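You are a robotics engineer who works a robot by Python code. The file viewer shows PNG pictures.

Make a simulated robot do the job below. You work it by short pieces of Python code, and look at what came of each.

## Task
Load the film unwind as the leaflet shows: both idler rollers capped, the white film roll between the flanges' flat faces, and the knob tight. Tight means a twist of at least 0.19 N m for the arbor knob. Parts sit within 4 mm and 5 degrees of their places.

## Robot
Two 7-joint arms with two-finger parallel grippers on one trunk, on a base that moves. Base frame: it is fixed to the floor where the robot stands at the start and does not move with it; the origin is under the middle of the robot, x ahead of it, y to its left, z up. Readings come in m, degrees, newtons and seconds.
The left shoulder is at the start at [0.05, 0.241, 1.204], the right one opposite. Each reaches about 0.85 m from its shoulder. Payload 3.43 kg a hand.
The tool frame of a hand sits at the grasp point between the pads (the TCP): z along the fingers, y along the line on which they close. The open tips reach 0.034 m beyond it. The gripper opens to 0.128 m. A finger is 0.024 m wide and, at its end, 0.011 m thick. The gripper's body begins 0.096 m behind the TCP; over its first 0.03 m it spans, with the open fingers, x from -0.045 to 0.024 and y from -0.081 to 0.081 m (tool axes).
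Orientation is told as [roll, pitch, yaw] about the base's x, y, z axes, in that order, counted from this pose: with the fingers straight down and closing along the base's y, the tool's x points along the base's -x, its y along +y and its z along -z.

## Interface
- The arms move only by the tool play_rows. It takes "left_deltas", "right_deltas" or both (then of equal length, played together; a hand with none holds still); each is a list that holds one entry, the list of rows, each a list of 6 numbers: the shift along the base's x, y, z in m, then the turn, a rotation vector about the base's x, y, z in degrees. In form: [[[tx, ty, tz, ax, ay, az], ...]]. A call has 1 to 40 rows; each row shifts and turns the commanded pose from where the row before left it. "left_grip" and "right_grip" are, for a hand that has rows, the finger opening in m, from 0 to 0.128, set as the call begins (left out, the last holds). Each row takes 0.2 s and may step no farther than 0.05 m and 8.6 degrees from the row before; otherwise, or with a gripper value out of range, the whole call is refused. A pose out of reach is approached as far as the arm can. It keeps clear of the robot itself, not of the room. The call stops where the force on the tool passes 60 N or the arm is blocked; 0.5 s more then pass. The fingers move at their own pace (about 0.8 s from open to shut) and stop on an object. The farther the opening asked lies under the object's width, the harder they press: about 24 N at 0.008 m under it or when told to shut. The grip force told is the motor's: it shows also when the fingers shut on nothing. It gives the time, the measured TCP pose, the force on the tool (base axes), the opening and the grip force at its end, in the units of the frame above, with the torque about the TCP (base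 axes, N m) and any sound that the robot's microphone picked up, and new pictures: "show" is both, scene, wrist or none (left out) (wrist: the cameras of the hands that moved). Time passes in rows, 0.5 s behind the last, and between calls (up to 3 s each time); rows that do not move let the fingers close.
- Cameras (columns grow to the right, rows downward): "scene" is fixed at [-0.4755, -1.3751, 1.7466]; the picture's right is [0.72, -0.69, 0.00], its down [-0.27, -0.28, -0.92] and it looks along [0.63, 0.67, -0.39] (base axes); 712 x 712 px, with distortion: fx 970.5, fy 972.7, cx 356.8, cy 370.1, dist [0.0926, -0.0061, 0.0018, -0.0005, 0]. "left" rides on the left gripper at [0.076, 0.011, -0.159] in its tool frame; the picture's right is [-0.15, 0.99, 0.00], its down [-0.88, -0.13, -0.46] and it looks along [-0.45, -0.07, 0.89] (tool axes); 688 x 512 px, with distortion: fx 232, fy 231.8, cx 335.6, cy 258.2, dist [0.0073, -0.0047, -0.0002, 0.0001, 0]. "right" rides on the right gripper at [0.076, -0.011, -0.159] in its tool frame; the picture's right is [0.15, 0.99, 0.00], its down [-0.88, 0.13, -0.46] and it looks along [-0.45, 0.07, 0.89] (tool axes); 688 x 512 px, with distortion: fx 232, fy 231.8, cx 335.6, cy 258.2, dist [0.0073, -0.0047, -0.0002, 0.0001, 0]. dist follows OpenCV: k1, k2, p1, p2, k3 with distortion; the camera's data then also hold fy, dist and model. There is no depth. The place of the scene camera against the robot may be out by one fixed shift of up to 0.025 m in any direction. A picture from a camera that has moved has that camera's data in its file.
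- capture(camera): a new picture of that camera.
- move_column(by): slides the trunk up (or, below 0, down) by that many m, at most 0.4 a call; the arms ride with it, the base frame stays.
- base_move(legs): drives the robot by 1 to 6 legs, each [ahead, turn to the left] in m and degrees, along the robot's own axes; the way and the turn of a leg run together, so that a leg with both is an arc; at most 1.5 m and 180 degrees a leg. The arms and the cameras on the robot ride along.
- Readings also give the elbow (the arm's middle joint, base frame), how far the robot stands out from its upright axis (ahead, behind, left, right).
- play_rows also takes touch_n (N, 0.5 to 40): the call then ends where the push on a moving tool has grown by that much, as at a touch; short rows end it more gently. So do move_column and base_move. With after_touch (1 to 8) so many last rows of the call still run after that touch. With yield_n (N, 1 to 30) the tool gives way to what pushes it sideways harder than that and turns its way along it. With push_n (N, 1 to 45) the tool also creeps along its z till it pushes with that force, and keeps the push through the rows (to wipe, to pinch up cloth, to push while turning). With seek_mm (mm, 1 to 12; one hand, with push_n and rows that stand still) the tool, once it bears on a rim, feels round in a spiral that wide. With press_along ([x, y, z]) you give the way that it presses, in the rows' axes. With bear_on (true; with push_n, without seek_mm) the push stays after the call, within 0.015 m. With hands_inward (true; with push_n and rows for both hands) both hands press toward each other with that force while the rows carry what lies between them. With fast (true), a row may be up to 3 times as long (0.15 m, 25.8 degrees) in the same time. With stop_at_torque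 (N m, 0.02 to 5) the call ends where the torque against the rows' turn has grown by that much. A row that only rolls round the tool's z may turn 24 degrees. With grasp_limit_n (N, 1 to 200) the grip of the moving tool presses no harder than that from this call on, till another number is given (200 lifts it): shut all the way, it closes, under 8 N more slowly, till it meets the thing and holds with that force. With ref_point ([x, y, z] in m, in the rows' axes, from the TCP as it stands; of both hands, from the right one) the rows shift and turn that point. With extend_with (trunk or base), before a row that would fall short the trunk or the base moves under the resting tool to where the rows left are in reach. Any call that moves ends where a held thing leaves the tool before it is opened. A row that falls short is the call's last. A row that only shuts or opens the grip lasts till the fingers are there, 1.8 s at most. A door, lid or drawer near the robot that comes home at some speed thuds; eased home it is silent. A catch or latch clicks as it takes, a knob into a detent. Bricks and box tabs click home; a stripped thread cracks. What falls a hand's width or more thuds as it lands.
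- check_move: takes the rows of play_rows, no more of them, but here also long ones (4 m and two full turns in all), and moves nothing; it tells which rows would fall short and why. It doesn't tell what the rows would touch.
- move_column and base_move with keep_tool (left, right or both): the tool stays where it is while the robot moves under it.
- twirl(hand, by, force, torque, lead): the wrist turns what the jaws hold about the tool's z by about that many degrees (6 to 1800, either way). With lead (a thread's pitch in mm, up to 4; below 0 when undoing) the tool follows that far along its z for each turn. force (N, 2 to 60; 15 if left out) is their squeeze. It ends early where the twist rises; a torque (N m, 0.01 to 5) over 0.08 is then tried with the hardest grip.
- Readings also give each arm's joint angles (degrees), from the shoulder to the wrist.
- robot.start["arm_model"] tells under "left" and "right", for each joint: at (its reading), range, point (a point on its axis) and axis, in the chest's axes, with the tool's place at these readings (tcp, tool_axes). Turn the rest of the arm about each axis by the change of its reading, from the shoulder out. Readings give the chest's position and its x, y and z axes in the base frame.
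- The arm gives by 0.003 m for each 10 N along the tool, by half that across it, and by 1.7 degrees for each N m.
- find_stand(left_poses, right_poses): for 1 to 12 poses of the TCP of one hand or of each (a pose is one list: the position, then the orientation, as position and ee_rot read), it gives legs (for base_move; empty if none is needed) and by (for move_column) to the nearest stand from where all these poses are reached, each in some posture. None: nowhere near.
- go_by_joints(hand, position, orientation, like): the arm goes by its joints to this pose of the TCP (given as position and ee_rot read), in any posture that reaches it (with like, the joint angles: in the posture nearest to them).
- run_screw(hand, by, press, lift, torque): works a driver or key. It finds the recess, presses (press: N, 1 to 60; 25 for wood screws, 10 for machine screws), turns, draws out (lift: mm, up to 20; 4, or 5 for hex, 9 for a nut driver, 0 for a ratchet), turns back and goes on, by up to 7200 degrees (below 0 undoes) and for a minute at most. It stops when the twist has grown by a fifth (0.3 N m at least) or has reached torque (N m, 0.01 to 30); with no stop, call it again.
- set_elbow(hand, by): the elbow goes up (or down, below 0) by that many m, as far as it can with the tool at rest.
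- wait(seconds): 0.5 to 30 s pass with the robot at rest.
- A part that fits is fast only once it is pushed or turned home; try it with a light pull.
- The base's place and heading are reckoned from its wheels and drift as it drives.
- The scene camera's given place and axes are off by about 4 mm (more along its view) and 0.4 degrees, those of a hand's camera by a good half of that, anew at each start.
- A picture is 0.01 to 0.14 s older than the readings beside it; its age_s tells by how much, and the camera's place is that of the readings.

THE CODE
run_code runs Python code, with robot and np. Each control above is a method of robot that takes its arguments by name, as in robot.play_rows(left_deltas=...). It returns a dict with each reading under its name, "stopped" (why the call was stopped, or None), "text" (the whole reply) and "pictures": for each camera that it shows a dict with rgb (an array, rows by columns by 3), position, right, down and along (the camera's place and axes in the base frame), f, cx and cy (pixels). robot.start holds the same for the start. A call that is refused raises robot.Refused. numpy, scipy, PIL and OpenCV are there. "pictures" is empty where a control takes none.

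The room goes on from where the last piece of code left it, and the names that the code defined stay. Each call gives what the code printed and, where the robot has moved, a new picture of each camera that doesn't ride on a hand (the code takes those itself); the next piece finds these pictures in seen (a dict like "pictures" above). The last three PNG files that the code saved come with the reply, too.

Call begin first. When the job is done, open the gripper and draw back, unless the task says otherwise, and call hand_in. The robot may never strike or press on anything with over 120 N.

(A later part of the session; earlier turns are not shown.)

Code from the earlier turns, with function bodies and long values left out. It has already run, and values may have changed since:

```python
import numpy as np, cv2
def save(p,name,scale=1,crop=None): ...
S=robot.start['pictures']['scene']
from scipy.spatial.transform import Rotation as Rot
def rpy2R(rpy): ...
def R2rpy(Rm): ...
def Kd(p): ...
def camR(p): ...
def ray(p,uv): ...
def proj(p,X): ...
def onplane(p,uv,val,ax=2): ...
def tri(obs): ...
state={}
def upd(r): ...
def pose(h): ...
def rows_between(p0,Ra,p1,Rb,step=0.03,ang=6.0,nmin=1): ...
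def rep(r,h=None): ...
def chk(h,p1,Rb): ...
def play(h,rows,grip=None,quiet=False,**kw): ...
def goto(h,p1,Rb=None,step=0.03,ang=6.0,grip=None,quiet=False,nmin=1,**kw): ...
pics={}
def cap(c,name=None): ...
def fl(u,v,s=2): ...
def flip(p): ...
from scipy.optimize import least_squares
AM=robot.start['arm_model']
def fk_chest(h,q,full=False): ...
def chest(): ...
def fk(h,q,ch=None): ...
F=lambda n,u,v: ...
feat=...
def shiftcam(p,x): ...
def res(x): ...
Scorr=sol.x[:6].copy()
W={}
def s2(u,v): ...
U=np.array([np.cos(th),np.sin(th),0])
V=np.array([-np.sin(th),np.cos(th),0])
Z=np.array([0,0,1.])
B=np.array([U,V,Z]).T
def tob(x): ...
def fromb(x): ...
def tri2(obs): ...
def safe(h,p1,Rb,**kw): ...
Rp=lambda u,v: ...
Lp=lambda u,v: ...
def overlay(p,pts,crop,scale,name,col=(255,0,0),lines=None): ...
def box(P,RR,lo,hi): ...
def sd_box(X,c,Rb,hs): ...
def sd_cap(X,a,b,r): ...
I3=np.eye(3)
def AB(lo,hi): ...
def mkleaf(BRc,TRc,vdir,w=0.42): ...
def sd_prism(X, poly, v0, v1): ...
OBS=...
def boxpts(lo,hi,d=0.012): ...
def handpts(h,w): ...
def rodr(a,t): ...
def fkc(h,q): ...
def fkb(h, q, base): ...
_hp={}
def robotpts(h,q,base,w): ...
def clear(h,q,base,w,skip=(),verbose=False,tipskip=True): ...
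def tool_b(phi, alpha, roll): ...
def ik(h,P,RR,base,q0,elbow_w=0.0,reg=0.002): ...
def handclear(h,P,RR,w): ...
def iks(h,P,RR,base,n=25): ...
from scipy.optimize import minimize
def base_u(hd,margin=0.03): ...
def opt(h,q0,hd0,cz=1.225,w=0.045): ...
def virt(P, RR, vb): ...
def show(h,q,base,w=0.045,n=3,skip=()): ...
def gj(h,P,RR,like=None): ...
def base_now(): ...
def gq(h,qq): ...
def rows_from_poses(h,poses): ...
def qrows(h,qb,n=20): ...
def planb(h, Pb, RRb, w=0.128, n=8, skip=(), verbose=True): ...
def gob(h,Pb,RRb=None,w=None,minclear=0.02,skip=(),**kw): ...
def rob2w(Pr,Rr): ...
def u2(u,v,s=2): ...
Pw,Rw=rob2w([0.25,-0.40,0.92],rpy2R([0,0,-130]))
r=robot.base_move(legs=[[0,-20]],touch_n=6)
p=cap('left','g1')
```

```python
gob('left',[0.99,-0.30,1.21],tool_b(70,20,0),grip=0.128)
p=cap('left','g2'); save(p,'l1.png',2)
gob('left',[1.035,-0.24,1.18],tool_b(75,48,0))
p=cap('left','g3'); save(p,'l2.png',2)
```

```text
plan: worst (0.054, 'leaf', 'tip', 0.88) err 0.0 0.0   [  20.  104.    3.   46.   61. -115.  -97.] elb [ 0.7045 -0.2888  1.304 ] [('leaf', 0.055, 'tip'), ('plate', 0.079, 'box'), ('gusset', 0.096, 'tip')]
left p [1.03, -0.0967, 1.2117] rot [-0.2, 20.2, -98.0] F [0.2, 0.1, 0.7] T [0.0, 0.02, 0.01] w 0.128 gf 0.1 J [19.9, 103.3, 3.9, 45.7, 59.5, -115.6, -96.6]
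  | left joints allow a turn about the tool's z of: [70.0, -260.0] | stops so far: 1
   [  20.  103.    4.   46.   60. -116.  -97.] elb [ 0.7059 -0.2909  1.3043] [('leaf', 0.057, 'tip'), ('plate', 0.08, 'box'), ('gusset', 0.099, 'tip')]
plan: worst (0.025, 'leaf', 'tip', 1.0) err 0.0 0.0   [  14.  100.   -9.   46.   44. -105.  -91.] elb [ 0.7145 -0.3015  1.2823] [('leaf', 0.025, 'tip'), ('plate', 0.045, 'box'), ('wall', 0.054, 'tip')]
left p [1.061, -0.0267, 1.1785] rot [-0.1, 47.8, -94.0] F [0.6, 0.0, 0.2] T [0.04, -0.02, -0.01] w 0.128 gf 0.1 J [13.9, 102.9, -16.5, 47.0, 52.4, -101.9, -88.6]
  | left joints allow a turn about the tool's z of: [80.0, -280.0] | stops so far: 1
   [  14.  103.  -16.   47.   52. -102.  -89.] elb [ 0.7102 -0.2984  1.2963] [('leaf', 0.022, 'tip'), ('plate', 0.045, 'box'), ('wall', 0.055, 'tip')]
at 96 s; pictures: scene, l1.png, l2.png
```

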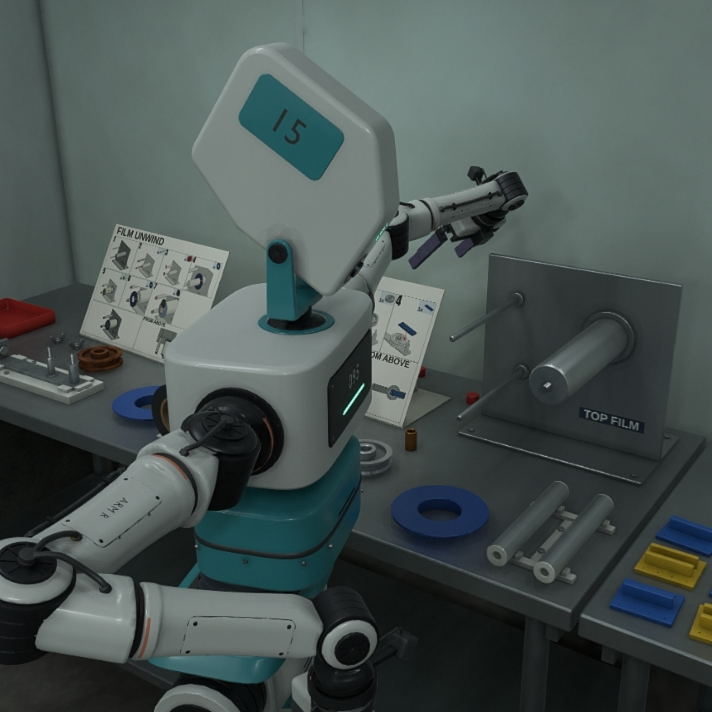

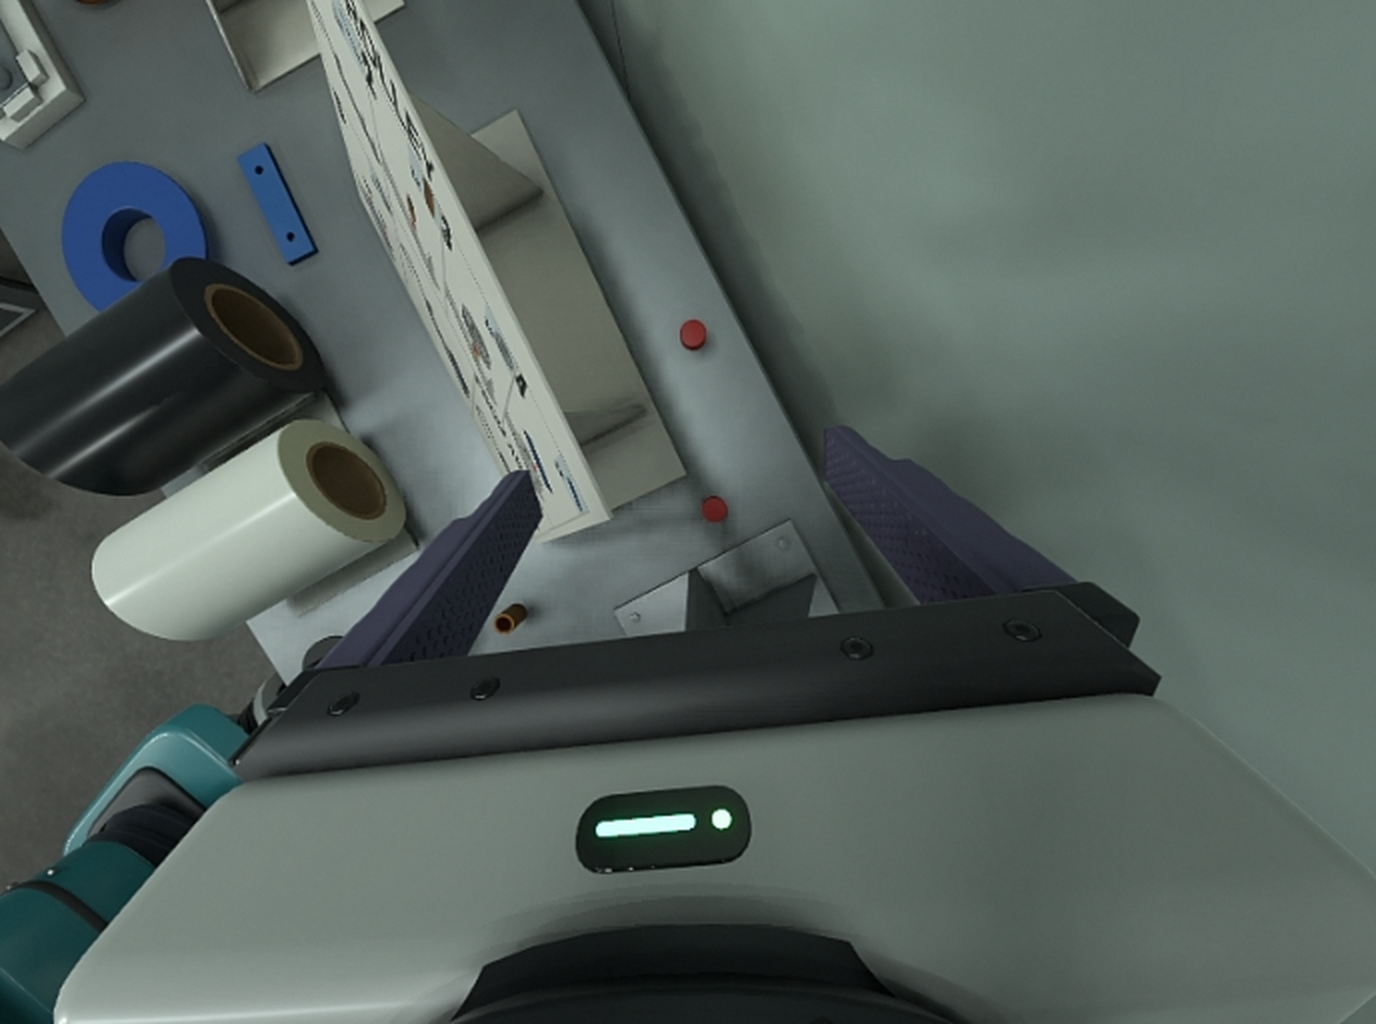

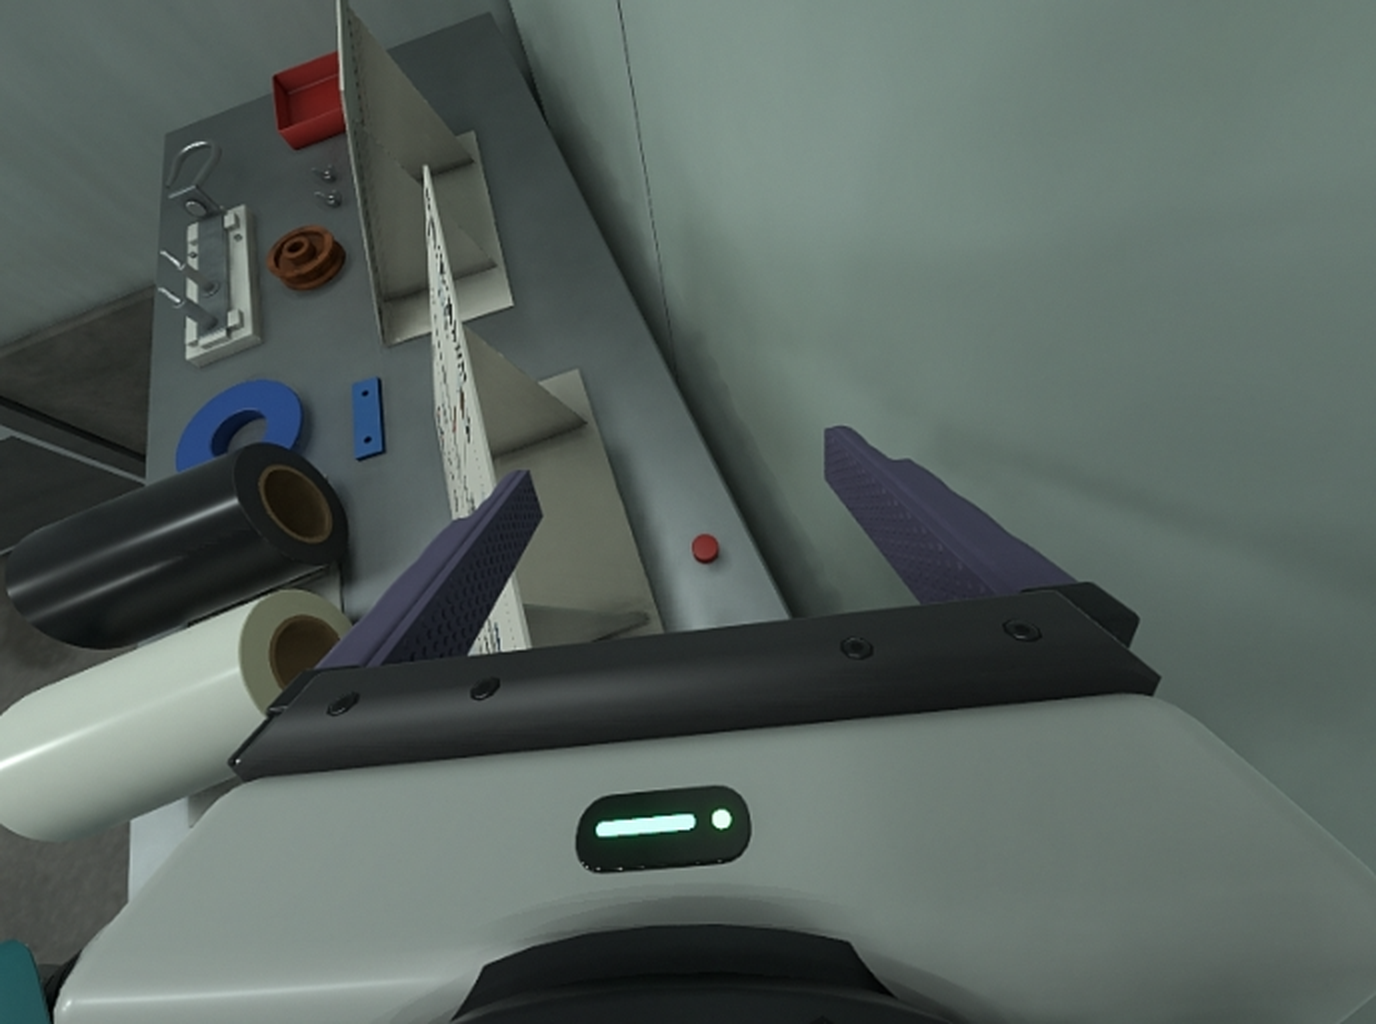

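```python
pics['S']=S
meta={n:('left',0) for n in ('leaf1','leaf2','leaf3','sv1','sv2','sv3')}
meta.update({n:('right',0) for n in ('sv4','sv5','sv6')}); meta['S']=('scene',None)
meta.update({n:('left',2) for n in ('g1','g2','g3')}); meta['look2']=('left',1); meta['hip1']=('right',1); meta['hip2']=('right',1)
obs={}
for n,l in feat.items():
    for p,uv in l:
        k=[kk for kk in pics if pics[kk] is p][0]; obs.setdefault(n,{})[k]=tuple(uv)
del obs['baseFR']['sv3']
def add(pic,flipd=False,s=2,**kw):
    for n,uv in kw.items(): obs.setdefault(n,{})[pic]=fl(*uv,s) if flipd else u2(*uv,s)
add('g2',leaf2TR=(611,518),leaf2back=(686,474),baseFL=(614,610),bush=(506,624),leaf2BR=(540,543),cap1=(714,509),leaf1BR=(253,92),leaf2backL=(517,111),cap2=(693,333),gusR=(647,410),gusL=(542,192),baseBL=(790,519),hole1=(259,170),hole2=(290,237),leaf1back=(403,7),stgus=(815,574),boltB=(783,544),boltF=(635,617))
add('g1',leaf2TL=(77,514),leaf2back=(686,598),cap1=(729,601),leaf1BR=(192,669),cap2=(593,512),leaf2backL=(365,510),gusR=(616,587),gusL=(422,535),baseBL=(783,552),hole1=(233,713),leaf1back=(253,524),stgus=(843,566),boltB=(797,569))
add('g3',leaf2TL=(426,166),leaf1BR=(387,345),cap2=(706,546),leaf2backL=(579,370),gusL=(588,422),gusR=(650,616),hole1=(365,393),hole2=(367,440),leaf1back=(513,305))
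add('look2',leaf2TL=(297,330),leaf1BR=(287,511),cap2=(710,538),leaf2backL=(503,439),hole1=(300,566),hole2=(333,609),leaf1back=(400,409))
add('sv1',True,hole1=(741,698),hole2=(824,690),leaf2backL=(761,533),leaf1back=(661,569))
add('sv2',True,hole1=(426,771),hole2=(513,761),leaf1back=(444,615),boltF=(997,572))
add('sv3',True,hole1=(684,579),hole2=(745,573),leaf2backL=(713,448),leaf1back=(629,478),boltF=(1071,451))
add('sv4',True,boltF=(692,577)); add('sv5',True,boltF=(573,893)); add('S',boltF=(942,859))
standc={0:np.array([0,0.]),1:np.array([0.22,-0.35]),2:np.array([0.2588,-0.3812])}
CAL={'left':np.zeros(6),'right':np.zeros(6),'scene':Scorr.copy()}; ST={0:np.zeros(3),1:np.zeros(3),2:np.zeros(3)}
def corr(p,cam,stand,CAL_=None,ST_=None):
    CAL_=CAL_ or CAL; ST_=ST_ or ST
    if cam=='scene': return shiftcam(p,CAL_['scene'])
    q=dict(p); M=camR(p); x=CAL_[cam]
    pos=np.array(p['position'])+M.T@x[:3]; M=(M.T@Rot.from_rotvec(x[3:]).as_matrix()).T
    if stand is not None:
        s=ST_[stand]; C=rodr(Z,s[2]); c=np.r_[standc[stand],0]
        pos=C@(pos-c)+c+[s[0],s[1],0]; M=M@C.T
    q['position']=pos; q['right'],q['down'],q['along']=M; return q
def cp(n): return corr(pics[n],*meta[n])
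def BA(verbose=True):
    names=[n for n in obs if len(obs[n])>=2]; sts=[s for s in ST if s!=0]
    X0=np.array([W[n] if n in W else tri([(cp(k),uv) for k,uv in obs[n].items()])[0] for n in names])
    bypic={}
    for i,n in enumerate(names):
        for k,uv in obs[n].items(): bypic.setdefault(k,[]).append((i,uv))
    def unpack(x):
        C={'left':x[:6],'right':x[6:12],'scene':x[12:18]}; T={0:np.zeros(3)}
        for j,s in enumerate(sts): T[s]=x[18+3*j:21+3*j]
        return C,T,x[18+3*len(sts):].reshape(-1,3)
    def res(x):
        C,T,X=unpack(x); out=[]
        for c in('left','right'): out+=[C[c][:3]/0.002,C[c][3:]/np.radians(0.25)]
        out+=[C['scene'][:3]/0.015,C['scene'][3:]/np.radians(0.4)]
        for s in sts: out+=[T[s]/[0.03,0.03,0.03]]
        for k,l in bypic.items():
            q=corr(pics[k],*meta[k],C,T); out.append(((proj(q,X[[i for i,_ in l]])-np.array([uv for _,uv in l]))/0.6).ravel())
        return np.concatenate(out)
    x0=np.r_[CAL['left'],CAL['right'],CAL['scene'],np.concatenate([ST[s] for s in sts]),X0.ravel()]
    sol=least_squares(res,x0,loss='soft_l1',x_scale='jac',max_nfev=40)
    C,T,X=unpack(sol.x); CAL.update(C); ST.update(T)
    for c in CAL: print(c,CAL[c][:3],np.degrees(CAL[c][3:]))
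    for s in ST: print('stand',s,ST[s][:2],np.degrees(ST[s][2]))
    for i,n in enumerate(names):
        W[n]=X[i]
        if verbose: print(n,tob(X[i]),{k:round(float(np.linalg.norm(proj(cp(k),X[i])[0]-uv)),1) for k,uv in obs[n].items()})
BA()
```

```text
left [-0.0016  0.0024 -0.0016] [0.3404 0.0446 0.0674]
right [ 0.0006 -0.0008 -0.0035] [-0.0017  0.3989  0.452 ]
scene [-0.0101 -0.0044  0.0106] [ 0.5469  0.0749 -0.2549]
stand 0 [0. 0.] 0.0
stand 1 [ 0.0008 -0.0012] 0.03293630174174872
stand 2 [-0.0008  0.0011] -0.34746199926323834
plateTL [ 0.9507 -0.3993  1.2166] {'S': 0.2, 'sv5': 0.3, 'sv1': 0.2}
plateTR [ 0.9468 -0.7801  1.2158] {'S': 0.2, 'sv5': 0.5, 'sv2': 0.5}
baseFL [ 0.8412 -0.4017  0.8655] {'S': 0.8, 'sv5': 0.3, 'sv4': 0.4, 'sv2': 1.2, 'sv3': 0.3, 'g2': 0.5}
baseFR [ 0.8453 -0.7793  0.8661] {'S': 0.1, 'sv5': 0.2, 'sv4': 0.2}
pinU [ 0.6762 -0.4713  1.1382] {'S': 0.2, 'sv5': 0.2}
pinL [ 0.6711 -0.4925  0.9911] {'S': 0.7, 'sv5': 0.3, 'sv4': 0.6, 'sv2': 0.3, 'sv3': 0.3}
pinUroot [ 0.9351 -0.4699  1.1392] {'S': 0.4, 'sv5': 0.2, 'sv1': 0.9, 'sv3': 1.7}
pinLroot [ 0.9342 -0.4895  0.9886] {'S': 0.1, 'sv5': 0.5, 'sv4': 0.8, 'sv2': 0.6, 'sv1': 1.3, 'sv3': 0.9}
stud [ 0.6522 -0.6641  1.1003] {'S': 0.4, 'sv5': 0.2}
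cap1 [ 0.9978 -0.3487  0.8767] {'S': 0.4, 'sv5': 0.3, 'sv4': 0.2, 'g2': 0.4, 'g1': 0.6}
bush [ 0.7342 -0.3528  0.8988] {'S': 0.5, 'sv5': 0.4, 'sv4': 0.6, 'sv2': 0.5, 'sv3': 0.4, 'g2': 0.9}
leaf2TR [ 0.9468 -0.2986  1.1245] {'S': 0.1, 'sv5': 0.2, 'sv1': 0.5, 'g2': 0.3}
leaf2TL [0.9651 0.1212 1.1273] {'S': 0.7, 'sv5': 1.8, 'leaf1': 0.5, 'g1': 1.1, 'g3': 0.4, 'look2': 0.4}
leaf2BR [ 0.7989 -0.2925  0.8644] {'S': 0.7, 'sv5': 0.2, 'sv4': 0.7, 'sv2': 1.1, 'g2': 0.7}
leaf2back [ 0.9881 -0.2993  0.8607] {'S': 0.4, 'sv5': 0.2, 'sv4': 1.4, 'g2': 0.4, 'g1': 0.0}
pulley [ 0.6225 -0.3181  0.899 ] {'S': 0.6, 'sv4': 0.5, 'sv2': 0.1}
leaf1BR [0.7672 0.2796 0.867 ] {'S': 1.1, 'sv1': 0.6, 'sv2': 1.1, 'sv3': 1.0, 'leaf1': 0.4, 'g2': 1.8, 'g1': 1.4, 'g3': 1.4, 'look2': 0.8}
leaf1BL [0.8045 0.7026 0.8643] {'S': 1.1, 'sv1': 1.0, 'sv3': 0.6, 'leaf1': 0.4}
leaf1TR [0.9162 0.2705 1.1246] {'S': 0.8, 'sv4': 0.4, 'sv5': 1.4}
leaf2backL [1.0068 0.1181 0.8645] {'g2': 0.2, 'g1': 1.8, 'g3': 0.5, 'look2': 0.4, 'sv1': 0.9, 'sv3': 1.2}
cap2 [ 1.0636 -0.1719  0.8821] {'g2': 0.3, 'g1': 0.4, 'g3': 0.5, 'look2': 0.2}
gusR [ 0.9844 -0.2193  0.8862] {'g2': 0.5, 'g1': 0.3, 'g3': 1.2}
gusL [0.9919 0.038  0.8645] {'g2': 1.0, 'g1': 0.5, 'g3': 1.2}
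baseBL [ 1.0644 -0.3939  0.8939] {'g2': 0.6, 'g1': 0.9}
hole1 [0.7323 0.2044 0.8714] {'g2': 0.7, 'g1': 0.9, 'g3': 0.8, 'look2': 0.3, 'sv1': 0.4, 'sv2': 0.6, 'sv3': 0.2}
hole2 [0.7254 0.1298 0.8714] {'g2': 0.5, 'g3': 0.6, 'look2': 0.3, 'sv1': 0.2, 'sv2': 0.2, 'sv3': 0.3}
leaf1back [0.9534 0.2633 0.8657] {'g2': 1.1, 'g1': 1.7, 'g3': 1.2, 'look2': 0.4, 'sv1': 0.3, 'sv2': 0.5, 'sv3': 0.7}
stgus [ 1.0622 -0.4597  0.8932] {'g2': 0.4, 'g1': 0.5}
boltB [ 1.0458 -0.4094  0.913 ] {'g2': 0.2, 'g1': 0.2}
boltF [ 0.8596 -0.4204  0.8687] {'g2': 0.2, 'sv2': 0.6, 'sv3': 0.4, 'sv4': 1.2, 'sv5': 0.7, 'S': 0.3}
at 96 s; pictures: none, as the robot has not moved
```

```python
B0=np.array([U,V,Z]).T
def tb(X): return np.array(X)@B0      # true world -> bench
def set_stand(s):
    global B,OFF,CUR
    CUR=s; C=rodr(Z,ST[s][2]); c=np.r_[standc[s],0]
    B=C.T@B0; OFF=c-C.T@(c+np.r_[ST[s][:2],0])   # odo = B@bench+OFF
def tob(x): return (np.array(x)-OFF)@B
def fromb(x): return np.array(x,float)@B.T+OFF
def base_now():
    c,C=chest(); cb=tob(c); f=B.T@C[:,0]; return (float(cb[0]),float(cb[1]),float(np.degrees(np.arctan2(f[1],f[0]))),float(cb[2]))
set_stand(2); print(base_now())
def benchcam(p):  # true-world camera -> bench-frame camera
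    q=dict(p); q['position']=tb(p['position'])
    for k in('right','down','along'): q[k]=tb(p[k])
    return q
def bc(n): return benchcam(cp(n))
def snap(h,name):
    p=cap(h,name); meta[name]=(h,CUR if h!='scene' else None); return bc(name)
zt=0.859
for n,k in (('gusR','g2'),('gusR','g3'),('gusR','g1'),('baseBL','g2'),('stgus','g2'),('gusL','g2')): print(n,onplane(bc(k),obs[n][k],0.863))
for k in ('g1','g2','g3','look2'): print('cap2',onplane(bc(k),obs['cap2'][k],0.878))
print('backedge',onplane(bc('g2'),u2(700,247),zt),onplane(bc('g2'),u2(870,585),zt),onplane(bc('g1'),u2(700,493),zt))
print('seam',tri2([(bc('g1'),u2(200,315)),(bc('g3'),u2(640,150)),(bc('S'),s2(612,300)),(bc('look2'),u2(450,190)),(bc('sv1'),fl(678,480))]))
print('gusset L top',onplane(bc('g2'),u2(420,100),0.038,1),onplane(bc('g3'),u2(468,333),0.038,1), onplane(bc('g1'),u2(300,568),0.038,1))
print('gusset leaf1', [onplane(bc('g3'),u2(*uv),0.36,1) for uv in ((497,265),(420,180))])
LEAF=mkleaf([0.7989,-0.2925,0.8644],[0.9468,-0.2986,1.1245],[0.044,1,0])
OBS.update({
 'wall':lambda X:1.160-X[:,0],
 'table':lambda X:sd_box(X,*AB([0.418,-2,0.81],[1.118,1.1,0.859])),
 'leafbase':lambda X:sd_box(X,*AB([0.80,-0.30,0.857],[0.995,0.12,0.864])),
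 'gusset':lambda X:sd_prism(X,[[0.81,0.86],[0.988,0.86],[0.93,1.08]],-0.222,-0.215),
 'plate':lambda X:sd_box(X,*AB([0.950,-0.781,0.857],[0.962,-0.399,1.217])),
 'standbase':lambda X:sd_box(X,*AB([0.841,-0.781,0.857],[1.075,-0.397,0.867])),
 'standgus':lambda X:sd_prism(X,[[0.955,0.86],[1.07,0.86],[0.955,1.15]],-0.47,-0.455),
 'pinU':lambda X:sd_cap(X,[0.676,-0.471,1.139],[0.95,-0.471,1.139],0.007),
 'pinL':lambda X:sd_cap(X,[0.671,-0.491,0.99],[0.95,-0.491,0.99],0.007),
})
save(pics['g2'],'a.png',5,crop=(240,130,440,330))
save(pics['g3'],'b.png',5,crop=(200,140,420,330))
```

```text
(0.17772423774236173, -0.42525929546262053, -71.21778785893827, 1.2298)
gusR [ 0.9829 -0.2168  0.863 ]
gusR [ 0.9835 -0.2126  0.863 ]
gusR [ 0.9824 -0.2151  0.863 ]
baseBL [ 1.0693 -0.3996  0.863 ]
stgus [ 1.0666 -0.4695  0.863 ]
gusL [0.9907 0.0374 0.863 ]
cap2 [ 1.0632 -0.1704  0.878 ]
cap2 [ 1.0642 -0.1714  0.878 ]
cap2 [ 1.0649 -0.1703  0.878 ]
cap2 [ 1.0637 -0.1714  0.878 ]
backedge [ 1.1137 -0.0918  0.859 ] [ 1.1168 -0.5106  0.859 ] [ 1.1148 -0.2889  0.859 ]
seam [1.1587 0.2183 0.    ]
gusset L top [0.9464 0.038  1.0215] [0.9373 0.038  1.0456] [0.9458 0.038  1.0239]
gusset leaf1 [array([0.9514, 0.36  , 0.8616]), array([0.9174, 0.36  , 0.9962])]
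at 96 s; pictures: a.png, b.png
```

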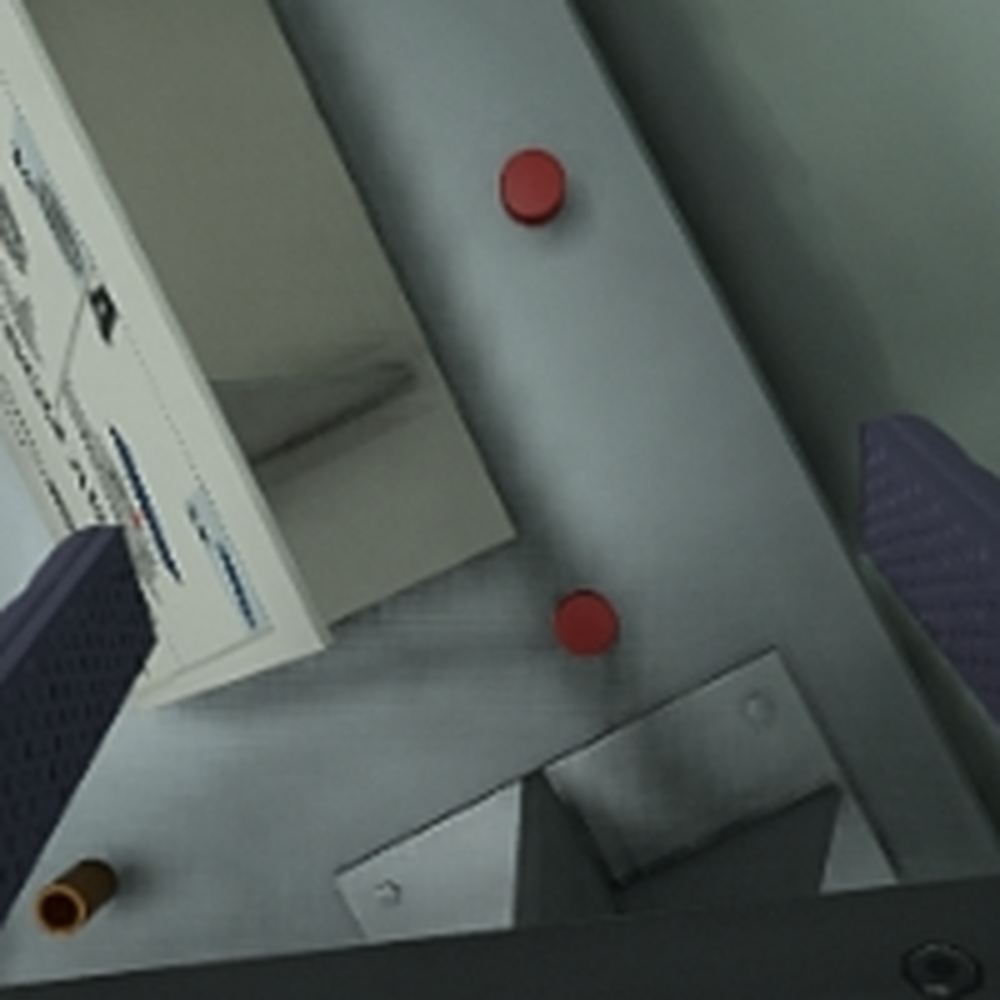

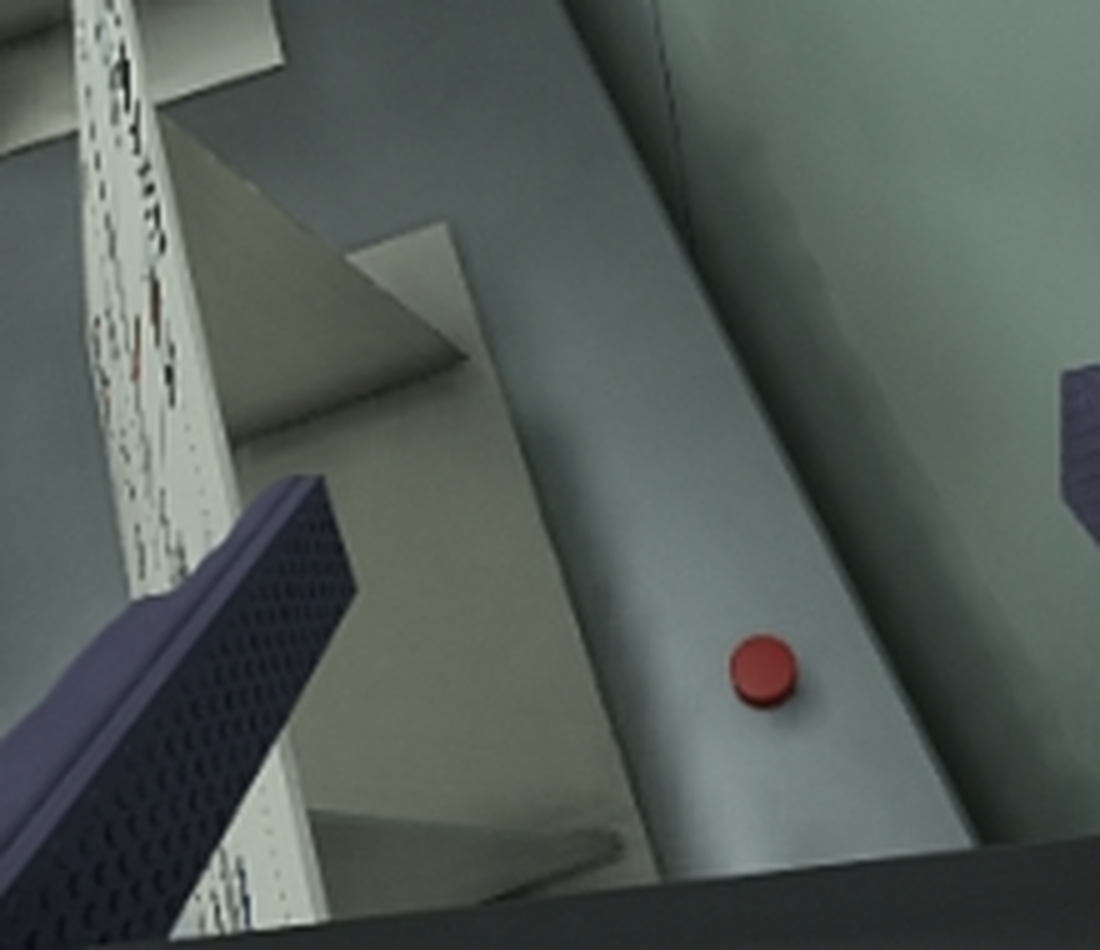

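```python
cap2=np.array([1.064,-0.171,0.872]); cap1=np.array([0.998,-0.349,0.872])
def opt2(h,q0,capc,cz,w=0.045,tilt=0.1,j4min=22):
    lo,hi=np.array(AM[h]['range']).T; b=base_now(); base=(b[0],b[1],b[2],cz)
    def cons(x):
        o=clear(h,x[:7]*100,base,w,skip=('leafbase','arbor','black','bush','standbase'))
        return np.array([v[0] for v in o.values()])*10-x[7]*10
    def eq(x):
        P,RR,_,_=fkb(h,x[:7]*100,base); return (P+RR[:,2]*0.026-capc)*10
    def ineq(x):
        P,RR,_,_=fkb(h,x[:7]*100,base); return np.array([tilt-RR[2,1],tilt+RR[2,1]])
    bl=[((l+8)/100,(u-8)/100) for l,u in zip(lo,hi)]; bl[3]=(j4min/100,1.3)
    s=minimize(lambda x:-x[7]*10,np.r_[np.array(q0)/100,0],constraints=[dict(type='ineq',fun=cons),dict(type='eq',fun=eq),dict(type='ineq',fun=ineq)],bounds=bl+[(-0.1,0.1)],method='SLSQP',options=dict(maxiter=80,eps=1e-4))
    q=s.x[:7]*100; P,RR,pts,_=fkb(h,q,base); z=RR[:,2]
    print(cz,'phi',round(np.degrees(np.arctan2(z[1],z[0]))),'al',round(np.degrees(np.arccos(-z[2]))),'y',RR[:,1],'wr',pts[5],'err',np.abs(eq(s.x)).max().round(4),end=''); show(h,q,base,w,4)
    return q
for cz in (1.225,1.18,1.13):
    for q0 in ([14,85,-16,30,52,-75,-88],[63,63,-103,23,78,-69,-83]): opt2('left',q0,cap2,cz,j4min=16)
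print('cap1')
for cz in (1.225,1.18):
    for q0 in ([14,85,-16,40,90,-85,-88],[100,80,-90,60,70,-65,-130]): opt2('left',q0,cap1,cz,tilt=0.02)
```

```text
1.225 phi 72 al 46 y [ 0.9176 -0.388  -0.0869] wr [ 1.0055 -0.3502  1.054 ] err 0.0002   [ 19.  72. -17.  16.  34. -69. -95.] elb [ 0.7162 -0.3493  1.136 ] [('gusset', 0.013, 'body'), ('plate', 0.013, 'fore'), ('leaf', 0.016, 'fore'), ('leafbase', 0.03, 'finger')]
1.225 phi 58 al 88 y [ 0.8482 -0.5285  0.036 ] wr [ 0.9252 -0.3929  0.8829] err 0.0005   [  36.   58. -138.   19.   76.  -64.  -40.] elb [ 0.6945 -0.398   1.0757] [('standbase', -0.024, 'wrist'), ('table', -0.024, 'box'), ('plate', -0.023, 'wrist'), ('leafbase', -0.009, 'barrel')]
1.18 phi 75 al 44 y [ 0.9802 -0.1871  0.065 ] wr [ 1.018  -0.346   1.0615] err 0.0   [ 26.  71.  20.  16.  -3. -77. -91.] elb [ 0.7203 -0.3551  1.1026] [('leaf', 0.015, 'fore'), ('plate', 0.015, 'fore'), ('gusset', 0.015, 'body'), ('leafbase', 0.029, 'finger')]
1.18 phi 75 al 44 y [ 0.975  -0.2197  0.0326] wr [ 1.018  -0.3473  1.0603] err 0.0   [ 49.  80. -85.  16.  77. -70. -85.] elb [ 0.726  -0.352   1.1319] [('plate', 0.014, 'fore'), ('leaf', 0.014, 'fore'), ('gusset', 0.016, 'body'), ('leafbase', 0.029, 'finger')]
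1.13 phi 75 al 40 y [ 0.9837 -0.1615  0.0795] wr [ 1.0209 -0.3353  1.0715] err 0.0001   [  45.   66.   65.   25.  -58.  -79. -106.] elb [ 0.7241 -0.3816  1.0584] [('gusset', 0.016, 'body'), ('leaf', 0.016, 'fore'), ('plate', 0.016, 'fore'), ('leafbase', 0.03, 'finger')]
1.13 phi 78 al 43 y [ 0.9894 -0.1055  0.0995] wr [ 1.0261 -0.346   1.0633] err 0.0   [  89.   81. -139.   16.   95.  -73.  -81.] elb [ 0.7298 -0.3554  1.1133] [('leaf', 0.014, 'fore'), ('plate', 0.014, 'fore'), ('gusset', 0.017, 'body'), ('leafbase', 0.03, 'finger')]
cap1
1.225 phi -148 al 2 y [ 0.869  -0.4946 -0.0136] wr [ 1.0044 -0.3449  1.1339] err 0.0   [ -41.  100.  -26.   37.  156.  -65. -117.] elb [ 0.7267 -0.339   1.2491] [('plate', 0.019, 'fore'), ('leaf', 0.019, 'fore'), ('standbase', 0.021, 'tip'), ('leafbase', 0.022, 'tip')]
1.225 phi 37 al 34 y [ 0.5751 -0.8178 -0.0199] wr [ 0.8817 -0.4361  1.09  ] err 0.0   [ 154.  127. -136.   84.   23.  -89. -106.] elb [ 0.6453 -0.2523  1.0626] [('standgus', -0.007, 'body'), ('plate', -0.006, 'body'), ('pinL', 0.01, 'body'), ('standbase', 0.013, 'tip')]
1.18 phi -141 al 1 y [ 0.9824  0.1856 -0.02  ] wr [ 1.0026 -0.3452  1.1339] err 0.0   [-22. 105. -44.  42. 156. -67. -76.] elb [ 0.7211 -0.3345  1.2389] [('plate', 0.017, 'box'), ('leaf', 0.017, 'fore'), ('standbase', 0.03, 'tip'), ('leafbase', 0.04, 'tip')]
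1.18 phi 22 al 75 y [ 0.3776 -0.926   0.0011] wr [ 0.7632 -0.4446  0.9383] err 0.0001   [  88.  100. -138.  100.    5.  -85.  -41.] elb [ 0.7011 -0.2589  1.1664] [('standbase', -0.005, 'box'), ('plate', 0.002, 'finger'), ('table', 0.003, 'box'), ('pinL', 0.01, 'wrist')]
at 96 s; pictures: none, as the robot has not moved
```

```python
def sim(h,wps,w,q=None,base=None,skip=(),n=4):
    q=np.array(state[h+'_joint angles']) if q is None else np.array(q,float); base=base or base_now()
    P0,Ra=fkb(h,q,base)[:2]
    for Pb,RRb in wps:
        rv=Rot.from_matrix(RRb@Ra.T).as_rotvec(); worst=(9,)
        for t in np.linspace(0,1,n+1)[1:]:
            q,e,a=ik(h,P0+(np.array(Pb)-P0)*t,Rot.from_rotvec(rv*t).as_matrix()@Ra,base,q)
            o=clear(h,q,base,w,skip); k=min(o,key=lambda n:o[n][0])
            if o[k][0]<worst[0]: worst=(round(float(o[k][0]),3),k,str(o[k][1]))
        print(np.array(Pb),worst,'e',round(e,4),end=''); show(h,q,base,w,skip=skip); P0,Ra=np.array(Pb),RRb
    return q
R1=tool_b(80,5,0)
wps=[(cap1-R1[:,2]*0.026+[0,0,dz],R1) for dz in (0.27,0.2,0.15,0.1,0.05,0)]
q=sim('left',wps,0.05)
print('out')
wps=[(cap1-R1[:,2]*0.026+[0,0,dz],R1) for dz in (0.1,0.2,0.28)]+[(np.array([0.85,-0.35,1.18]),R1),(np.array([0.72,-0.37,1.1]),R1),(np.array([0.68,-0.39,1.0]),R1),(np.array([0.68,-0.395,0.898]),R1)]
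q=sim('left',wps,0.03,q)
```

```text
[ 0.9976 -0.3512  1.1679] (0.028, 'leaf', 'tip') e 0.0   [  -2.  104.   13.   31.   83. -108.  -87.] elb [ 0.7124 -0.32    1.311 ] [('plate', 0.036, 'finger'), ('leaf', 0.037, 'tip'), ('wall', 0.088, 'body')]
[ 0.9976 -0.3512  1.0979] (-0.001, 'plate', 'box') e 0.0   [  36.   98.  -25.   43.   81. -103.  -81.] elb [ 0.7118 -0.2899  1.2693] [('plate', -0.001, 'box'), ('leaf', 0.035, 'finger'), ('standgus', 0.074, 'box')]
[ 0.9976 -0.3512  1.0479] (-0.004, 'plate', 'box') e 0.0   [ 41. 100. -46.  47.  94. -93. -79.] elb [ 0.7079 -0.2801  1.2703] [('plate', -0.004, 'box'), ('leaf', 0.038, 'body'), ('standgus', 0.056, 'box')]
[ 0.9976 -0.3512  0.9979] (-0.005, 'plate', 'wrist') e 0.0   [ 41. 100. -58.  49. 101. -84. -78.] elb [ 0.709  -0.2809  1.2641] [('plate', -0.005, 'wrist'), ('leaf', 0.026, 'body'), ('standgus', 0.052, 'box')]
[ 0.9976 -0.3512  0.9479] (-0.008, 'plate', 'wrist') e 0.0   [ 40.  97. -65.  48. 107. -76. -79.] elb [ 0.7132 -0.2886  1.2513] [('plate', -0.008, 'wrist'), ('leaf', 0.028, 'body'), ('standgus', 0.045, 'wrist')]
[ 0.9976 -0.3512  0.8979] (-0.008, 'plate', 'wrist') e 0.0   [ 37.  93. -71.  44. 112. -70. -80.] elb [ 0.7185 -0.3019  1.2312] [('plate', -0.008, 'wrist'), ('leaf', 0.03, 'fore'), ('leafbase', 0.03, 'tip')]
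out
[ 0.9976 -0.3512  0.9979] (-0.008, 'plate', 'wrist') e 0.0   [ 40. 100. -57.  49. 102. -84. -78.] elb [ 0.709  -0.2812  1.2651] [('plate', -0.005, 'wrist'), ('leaf', 0.026, 'body'), ('standgus', 0.052, 'box')]
[ 0.9976 -0.3512  1.0979] (-0.004, 'plate', 'box') e 0.0   [  30.  100.  -25.   43.   88. -101.  -81.] elb [ 0.7098 -0.289   1.2801] [('plate', -0.001, 'box'), ('leaf', 0.04, 'finger'), ('standgus', 0.074, 'box')]
[ 0.9976 -0.3512  1.1779] (0.002, 'plate', 'box') e 0.0   [  -5.  110.    0.   29.   98. -105.  -89.] elb [ 0.7078 -0.328   1.3317] [('plate', 0.038, 'finger'), ('leaf', 0.047, 'tip'), ('wall', 0.088, 'body')]
[ 0.85 -0.35  1.18] (0.028, 'plate', 'finger') e 0.0   [  49.  130.  -48.   89.  111. -101.  -59.] elb [ 0.6121 -0.1889  1.3638] [('plate', 0.069, 'body'), ('leaf', 0.082, 'tip'), ('pinU', 0.101, 'tip')]
[ 0.72 -0.37  1.1 ] (0.068, 'pinU', 'box') e 0.0   [ 60. 143. -60. 126. 112. -88. -40.] elb [ 0.5491 -0.1414  1.3565] [('pinU', 0.068, 'box'), ('pinL', 0.124, 'tip'), ('leaf', 0.158, 'tip')]
[ 0.68 -0.39  1.  ] (0.013, 'pinU', 'box') e 0.0   [ 59. 138. -77. 138.  97. -73. -27.] elb [ 0.5742 -0.1494  1.3441] [('pinU', 0.013, 'box'), ('bush', 0.073, 'tip'), ('pinL', 0.076, 'finger')]
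[ 0.68  -0.395  0.898] (0.013, 'pinU', 'wrist') e 0.0   [ 57. 125. -96. 135.  77. -58. -15.] elb [ 0.6304 -0.1814  1.3164] [('pinU', 0.013, 'wrist'), ('bush', 0.029, 'finger'), ('pinL', 0.032, 'box')]
at 96 s; pictures: none, as the robot has not moved
```

```python
for phi,al in ((90,-2),(75,-2),(100,-2)):
    R1=tool_b(phi,al,0); print(phi,al)
    wps=[(cap1-R1[:,2]*0.026+[0.0,dv,dz],R1) for dz,dv in ((0.27,0.012),(0.2,0.012),(0.15,0.012),(0.1,0.006),(0.05,0.002),(0,0))]
    q=sim('left',wps,0.05,n=2)
```

```text
90 -2
[ 0.998  -0.3361  1.168 ] (0.031, 'leaf', 'tip') e 0.0   [  -1.  105.   14.   24.   87. -108.  -84.] elb [ 0.7119 -0.3187  1.3118] [('leaf', 0.031, 'tip'), ('plate', 0.05, 'tip'), ('wall', 0.089, 'body')]
[ 0.998  -0.3361  1.098 ] (0.022, 'plate', 'box') e 0.0   [  41.  100.  -33.   38.   90. -101.  -76.] elb [ 0.7071 -0.28    1.2752] [('plate', 0.022, 'box'), ('leaf', 0.024, 'finger'), ('wall', 0.089, 'body')]
[ 0.998  -0.3361  1.048 ] (0.022, 'plate', 'box') e 0.0   [ 47. 102. -54.  43. 102. -91. -75.] elb [ 0.7033 -0.2697  1.2718] [('leaf', 0.022, 'finger'), ('plate', 0.022, 'box'), ('standgus', 0.079, 'box')]
[ 0.998  -0.3421  0.998 ] (0.014, 'leaf', 'body') e 0.0   [ 48. 101. -66.  45. 110. -83. -75.] elb [ 0.7053 -0.2718  1.2636] [('leaf', 0.016, 'body'), ('plate', 0.017, 'box'), ('standgus', 0.072, 'box')]
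[ 0.998  -0.3461  0.948 ] (0.013, 'plate', 'box') e 0.0   [ 47.  98. -75.  44. 116. -75. -76.] elb [ 0.7104 -0.2812  1.2509] [('plate', 0.013, 'box'), ('leaf', 0.019, 'body'), ('standbase', 0.061, 'tip')]
[ 0.998  -0.3481  0.898 ] (0.007, 'leaf', 'fore') e 0.0   [ 44.  94. -82.  40. 124. -69. -79.] elb [ 0.7169 -0.2971  1.2317] [('leaf', 0.007, 'fore'), ('plate', 0.011, 'box'), ('standbase', 0.036, 'tip')]
75 -2
[ 0.9982 -0.3361  1.168 ] (0.026, 'leaf', 'tip') e 0.0   [  -7.  106.   15.   20.   90. -108. -100.] elb [ 0.713  -0.327   1.3152] [('leaf', 0.026, 'tip'), ('plate', 0.057, 'tip'), ('wall', 0.084, 'body')]
[ 0.9982 -0.3361  1.098 ] (0.016, 'leaf', 'finger') e 0.0   [  37.  100.  -29.   37.   90. -101.  -92.] elb [ 0.7088 -0.2844  1.2753] [('leaf', 0.016, 'finger'), ('plate', 0.03, 'box'), ('wall', 0.084, 'body')]
[ 0.9982 -0.3361  1.048 ] (0.015, 'leaf', 'finger') e 0.0   [ 44. 102. -52.  42. 103. -92. -91.] elb [ 0.7049 -0.2736  1.2719] [('leaf', 0.015, 'finger'), ('plate', 0.03, 'box'), ('wall', 0.084, 'body')]
[ 0.9982 -0.3421  0.998 ] (-0.001, 'leaf', 'body') e 0.0   [ 45. 100. -64.  43. 110. -83. -90.] elb [ 0.7069 -0.2756  1.2634] [('leaf', -0.001, 'body'), ('plate', 0.025, 'box'), ('standgus', 0.074, 'box')]
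[ 0.9982 -0.3461  0.948 ] (-0.0, 'leaf', 'body') e 0.0   [ 44.  98. -72.  43. 117. -76. -91.] elb [ 0.7119 -0.2849  1.2498] [('leaf', 0.001, 'body'), ('plate', 0.019, 'wrist'), ('standbase', 0.055, 'tip')]
[ 0.9982 -0.3481  0.898 ] (0.008, 'leaf', 'fore') e 0.0   [ 41.  93. -79.  39. 124. -70. -94.] elb [ 0.718  -0.3004  1.2292] [('leaf', 0.008, 'fore'), ('plate', 0.018, 'wrist'), ('standbase', 0.027, 'tip')]
100 -2
[ 0.9978 -0.3361  1.168 ] (0.032, 'leaf', 'tip') e 0.0   [   2.  104.   13.   25.   85. -108.  -73.] elb [ 0.7113 -0.3141  1.3093] [('leaf', 0.036, 'tip'), ('plate', 0.043, 'finger'), ('wall', 0.087, 'body')]
[ 0.9978 -0.3361  1.098 ] (0.022, 'plate', 'box') e 0.0   [  43.  101.  -35.   40.   91. -100.  -66.] elb [ 0.7059 -0.2772  1.2757] [('plate', 0.022, 'box'), ('leaf', 0.031, 'finger'), ('wall', 0.087, 'body')]
[ 0.9978 -0.3361  1.048 ] (0.022, 'plate', 'box') e 0.0   [ 48. 103. -55.  44. 102. -91. -65.] elb [ 0.7022 -0.2674  1.2722] [('plate', 0.022, 'box'), ('leaf', 0.029, 'body'), ('standgus', 0.076, 'box')]
[ 0.9978 -0.3421  0.998 ] (0.017, 'plate', 'box') e 0.0   [ 49. 101. -67.  46. 109. -82. -64.] elb [ 0.7043 -0.2696  1.2641] [('plate', 0.017, 'box'), ('leaf', 0.022, 'body'), ('standgus', 0.067, 'box')]
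[ 0.9978 -0.3461  0.948 ] (0.015, 'plate', 'box') e 0.0   [ 48.  99. -76.  45. 116. -75. -65.] elb [ 0.7095 -0.279   1.2517] [('plate', 0.015, 'box'), ('leaf', 0.016, 'cam'), ('gusset', 0.053, 'cam')]
[ 0.9978 -0.3481  0.898 ] (0.007, 'leaf', 'fore') e 0.0   [ 46.  94. -83.  41. 124. -68. -68.] elb [ 0.7162 -0.295   1.2331] [('leaf', 0.007, 'fore'), ('plate', 0.014, 'box'), ('standbase', 0.03, 'tip')]
at 96 s; pictures: none, as the robot has not moved
```

```python
def handclear2(h,P,RR,w):
    key=(h,round(w,3))
    if key not in _hp: _hp[key]=handpts(h,w)
    hp,lab=_hp[key]; X=hp[:,:3]@RR.T+P; o=[]
    for n,f in OBS.items():
        d=f(X)-hp[:,3]
        if n in('table','leafbase','standbase'): d=np.where((lab=='tip')|(lab=='finger'),1,d)
        i=np.argmin(d); o.append((round(float(d[i]),3),n,str(lab[i])))
    return sorted(o)[:2]
for phi in (10,15,20,25,30):
    for al in (45,52,60,67):
        RR=tool_b(phi,al,0); P=cap1-RR[:,2]*0.026
        print(phi,al,P-RR[:,2]*0.236,handclear2('left',P,RR,0.05))
```

```text
10 45 [ 0.8156 -0.3812  1.0573] [(0.001, 'leaf', 'body'), (0.001, 'plate', 'finger')]
10 52 [ 0.7947 -0.3849  1.0333] [(-0.0, 'plate', 'finger'), (0.002, 'leaf', 'body')]
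10 60 [ 0.7745 -0.3884  1.003 ] [(-0.0, 'plate', 'finger'), (0.003, 'leaf', 'body')]
10 67 [ 0.7605 -0.3909  0.9744] [(-0.0, 'plate', 'finger'), (0.005, 'leaf', 'body')]
15 45 [ 0.8191 -0.3969  1.0573] [(0.001, 'plate', 'finger'), (0.008, 'leaf', 'body')]
15 52 [ 0.7986 -0.4024  1.0333] [(-0.003, 'plate', 'finger'), (0.01, 'leaf', 'body')]
15 60 [ 0.7788 -0.4077  1.003 ] [(-0.002, 'plate', 'finger'), (0.014, 'leaf', 'body')]
15 67 [ 0.765  -0.4114  0.9744] [(-0.003, 'plate', 'finger'), (0.015, 'standbase', 'box')]
20 45 [ 0.8239 -0.4124  1.0573] [(-0.005, 'plate', 'body'), (0.013, 'standgus', 'body')]
20 52 [ 0.804  -0.4196  1.0333] [(0.001, 'plate', 'finger'), (0.014, 'standgus', 'body')]
20 60 [ 0.7848 -0.4266  1.003 ] [(-0.005, 'plate', 'finger'), (0.019, 'pinL', 'body')]
20 67 [ 0.7714 -0.4315  0.9744] [(-0.001, 'plate', 'finger'), (0.015, 'standbase', 'box')]
25 45 [ 0.8301 -0.4273  1.0573] [(-0.008, 'plate', 'cam'), (0.005, 'standgus', 'body')]
25 52 [ 0.8109 -0.4363  1.0333] [(-0.004, 'plate', 'finger'), (0.005, 'standgus', 'body')]
25 60 [ 0.7924 -0.4449  1.003 ] [(-0.0, 'plate', 'finger'), (0.005, 'pinL', 'barrel')]
25 67 [ 0.7794 -0.4509  0.9744] [(-0.005, 'plate', 'finger'), (0.0, 'pinL', 'barrel')]
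30 45 [ 0.8376 -0.4416  1.0573] [(-0.013, 'plate', 'cam'), (-0.001, 'standgus', 'body')]
30 52 [ 0.8192 -0.4522  1.0333] [(-0.005, 'plate', 'finger'), (0.001, 'standgus', 'body')]
30 60 [ 0.8015 -0.4624  1.003 ] [(-0.012, 'pinL', 'barrel'), (-0.006, 'plate', 'finger')]
30 67 [ 0.7891 -0.4696  0.9744] [(-0.016, 'pinL', 'barrel'), (-0.004, 'plate', 'finger')]
at 96 s; pictures: none, as the robot has not moved
```

```python
R1=tool_b(97,-2,0); P1=cap1-R1[:,2]*0.026
gob('left',[1.02,-0.29,1.19],tool_b(85,25,0),grip=0.048,w=0.128)
gob('left',P1+[0.004,0.008,0.27],R1)
def elbow(h,by):
    r=robot.set_elbow(hand=h,by=by); upd(r); rep(r,h); show(h,np.array(state[h+'_joint angles']),base_now(),state[h+'_gripper_width']); return r
p=snap('left','c1a')
def objlines():
    Ls=[]
    Ls.append(np.array([[0.7989,-0.2925,0.8644],[0.9468,-0.2986,1.1245],[0.9651,0.1212,1.1273]]))
    Ls.append(np.array([[0.7989,-0.2925,0.8644],[0.988,-0.2993,0.862],[1.0068,0.118,0.864]]))
    Ls+=box(np.zeros(3),I3,[0.950,-0.781,0.866],[0.962,-0.399,1.217])
    out=[]
    for l in Ls:
        for a,b in zip(l[:-1],l[1:]): out.append(a+(b-a)*np.linspace(0,1,12)[:,None])
    return out
def circ(c,n,r,k=40):
    n=np.array(n,float);n/=np.linalg.norm(n); a=np.cross(n,[0.3,0.5,0.81]);a/=np.linalg.norm(a);b=np.cross(n,a);t=np.linspace(0,2*np.pi,k+1)[:,None]
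    return np.array(c)+r*(np.cos(t)*a+np.sin(t)*b)
def vis(p,lines):
    out=[]
    for l in lines:
        d=(l-p['position'])@np.array(p['along']); dd=np.linalg.norm(l-p['position'],axis=1)
        l=l[d>0.45*dd]
        if len(l)>1: out.append(l)
    return out
overlay(p,None,(0,0,688,360),2,'l.png',lines=vis(p,objlines()+[circ(cap1+[0,0,0.006],Z,0.014),circ(cap2+[0,0,0.006],Z,0.014)]))
```

```text
plan: worst (0.026, 'leaf', 'tip', 0.5) err 0.0013 0.4   [ -38.  113.   20.    8.   86. -102.  -98.] elb [ 0.7199 -0.3919  1.3182] [('leaf', 0.029, 'tip'), ('plate', 0.058, 'box'), ('wall', 0.06, 'finger')]
NOT MOVED: left hand would fall short: row 4 (row 4: the arm is stretched; short by 0.003 m and 2.0 degrees; no clear posture reaches the last pose from here; it does with the tool turned by [12.0, -8.0, -5.0] degrees about the base axes; with extend_with the robot looks for a place from which the rows are in reach)
Traceback (most recent call last):
  File "code48", line 3, in <module>
    gob('left',[1.02,-0.29,1.19],tool_b(85,25,0),grip=0.048,w=0.128)
    ~~~^^^^^^^^^^^^^^^^^^^^^^^^^^^^^^^^^^^^^^^^^^^^^^^^^^^^^^^^^^^^^
  File "code34", line 17, in gob
    r=safe(h,fromb(Pb),B@RRb,**kw)
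  File "code15", line 6, in safe
    print('NOT MOVED:',r['text']); raise RuntimeError('reach')
                                   ^^^^^^^^^^^^^^^^^^^^^^^^^^^
RuntimeError: reach
at 96 s; pictures: scene
```

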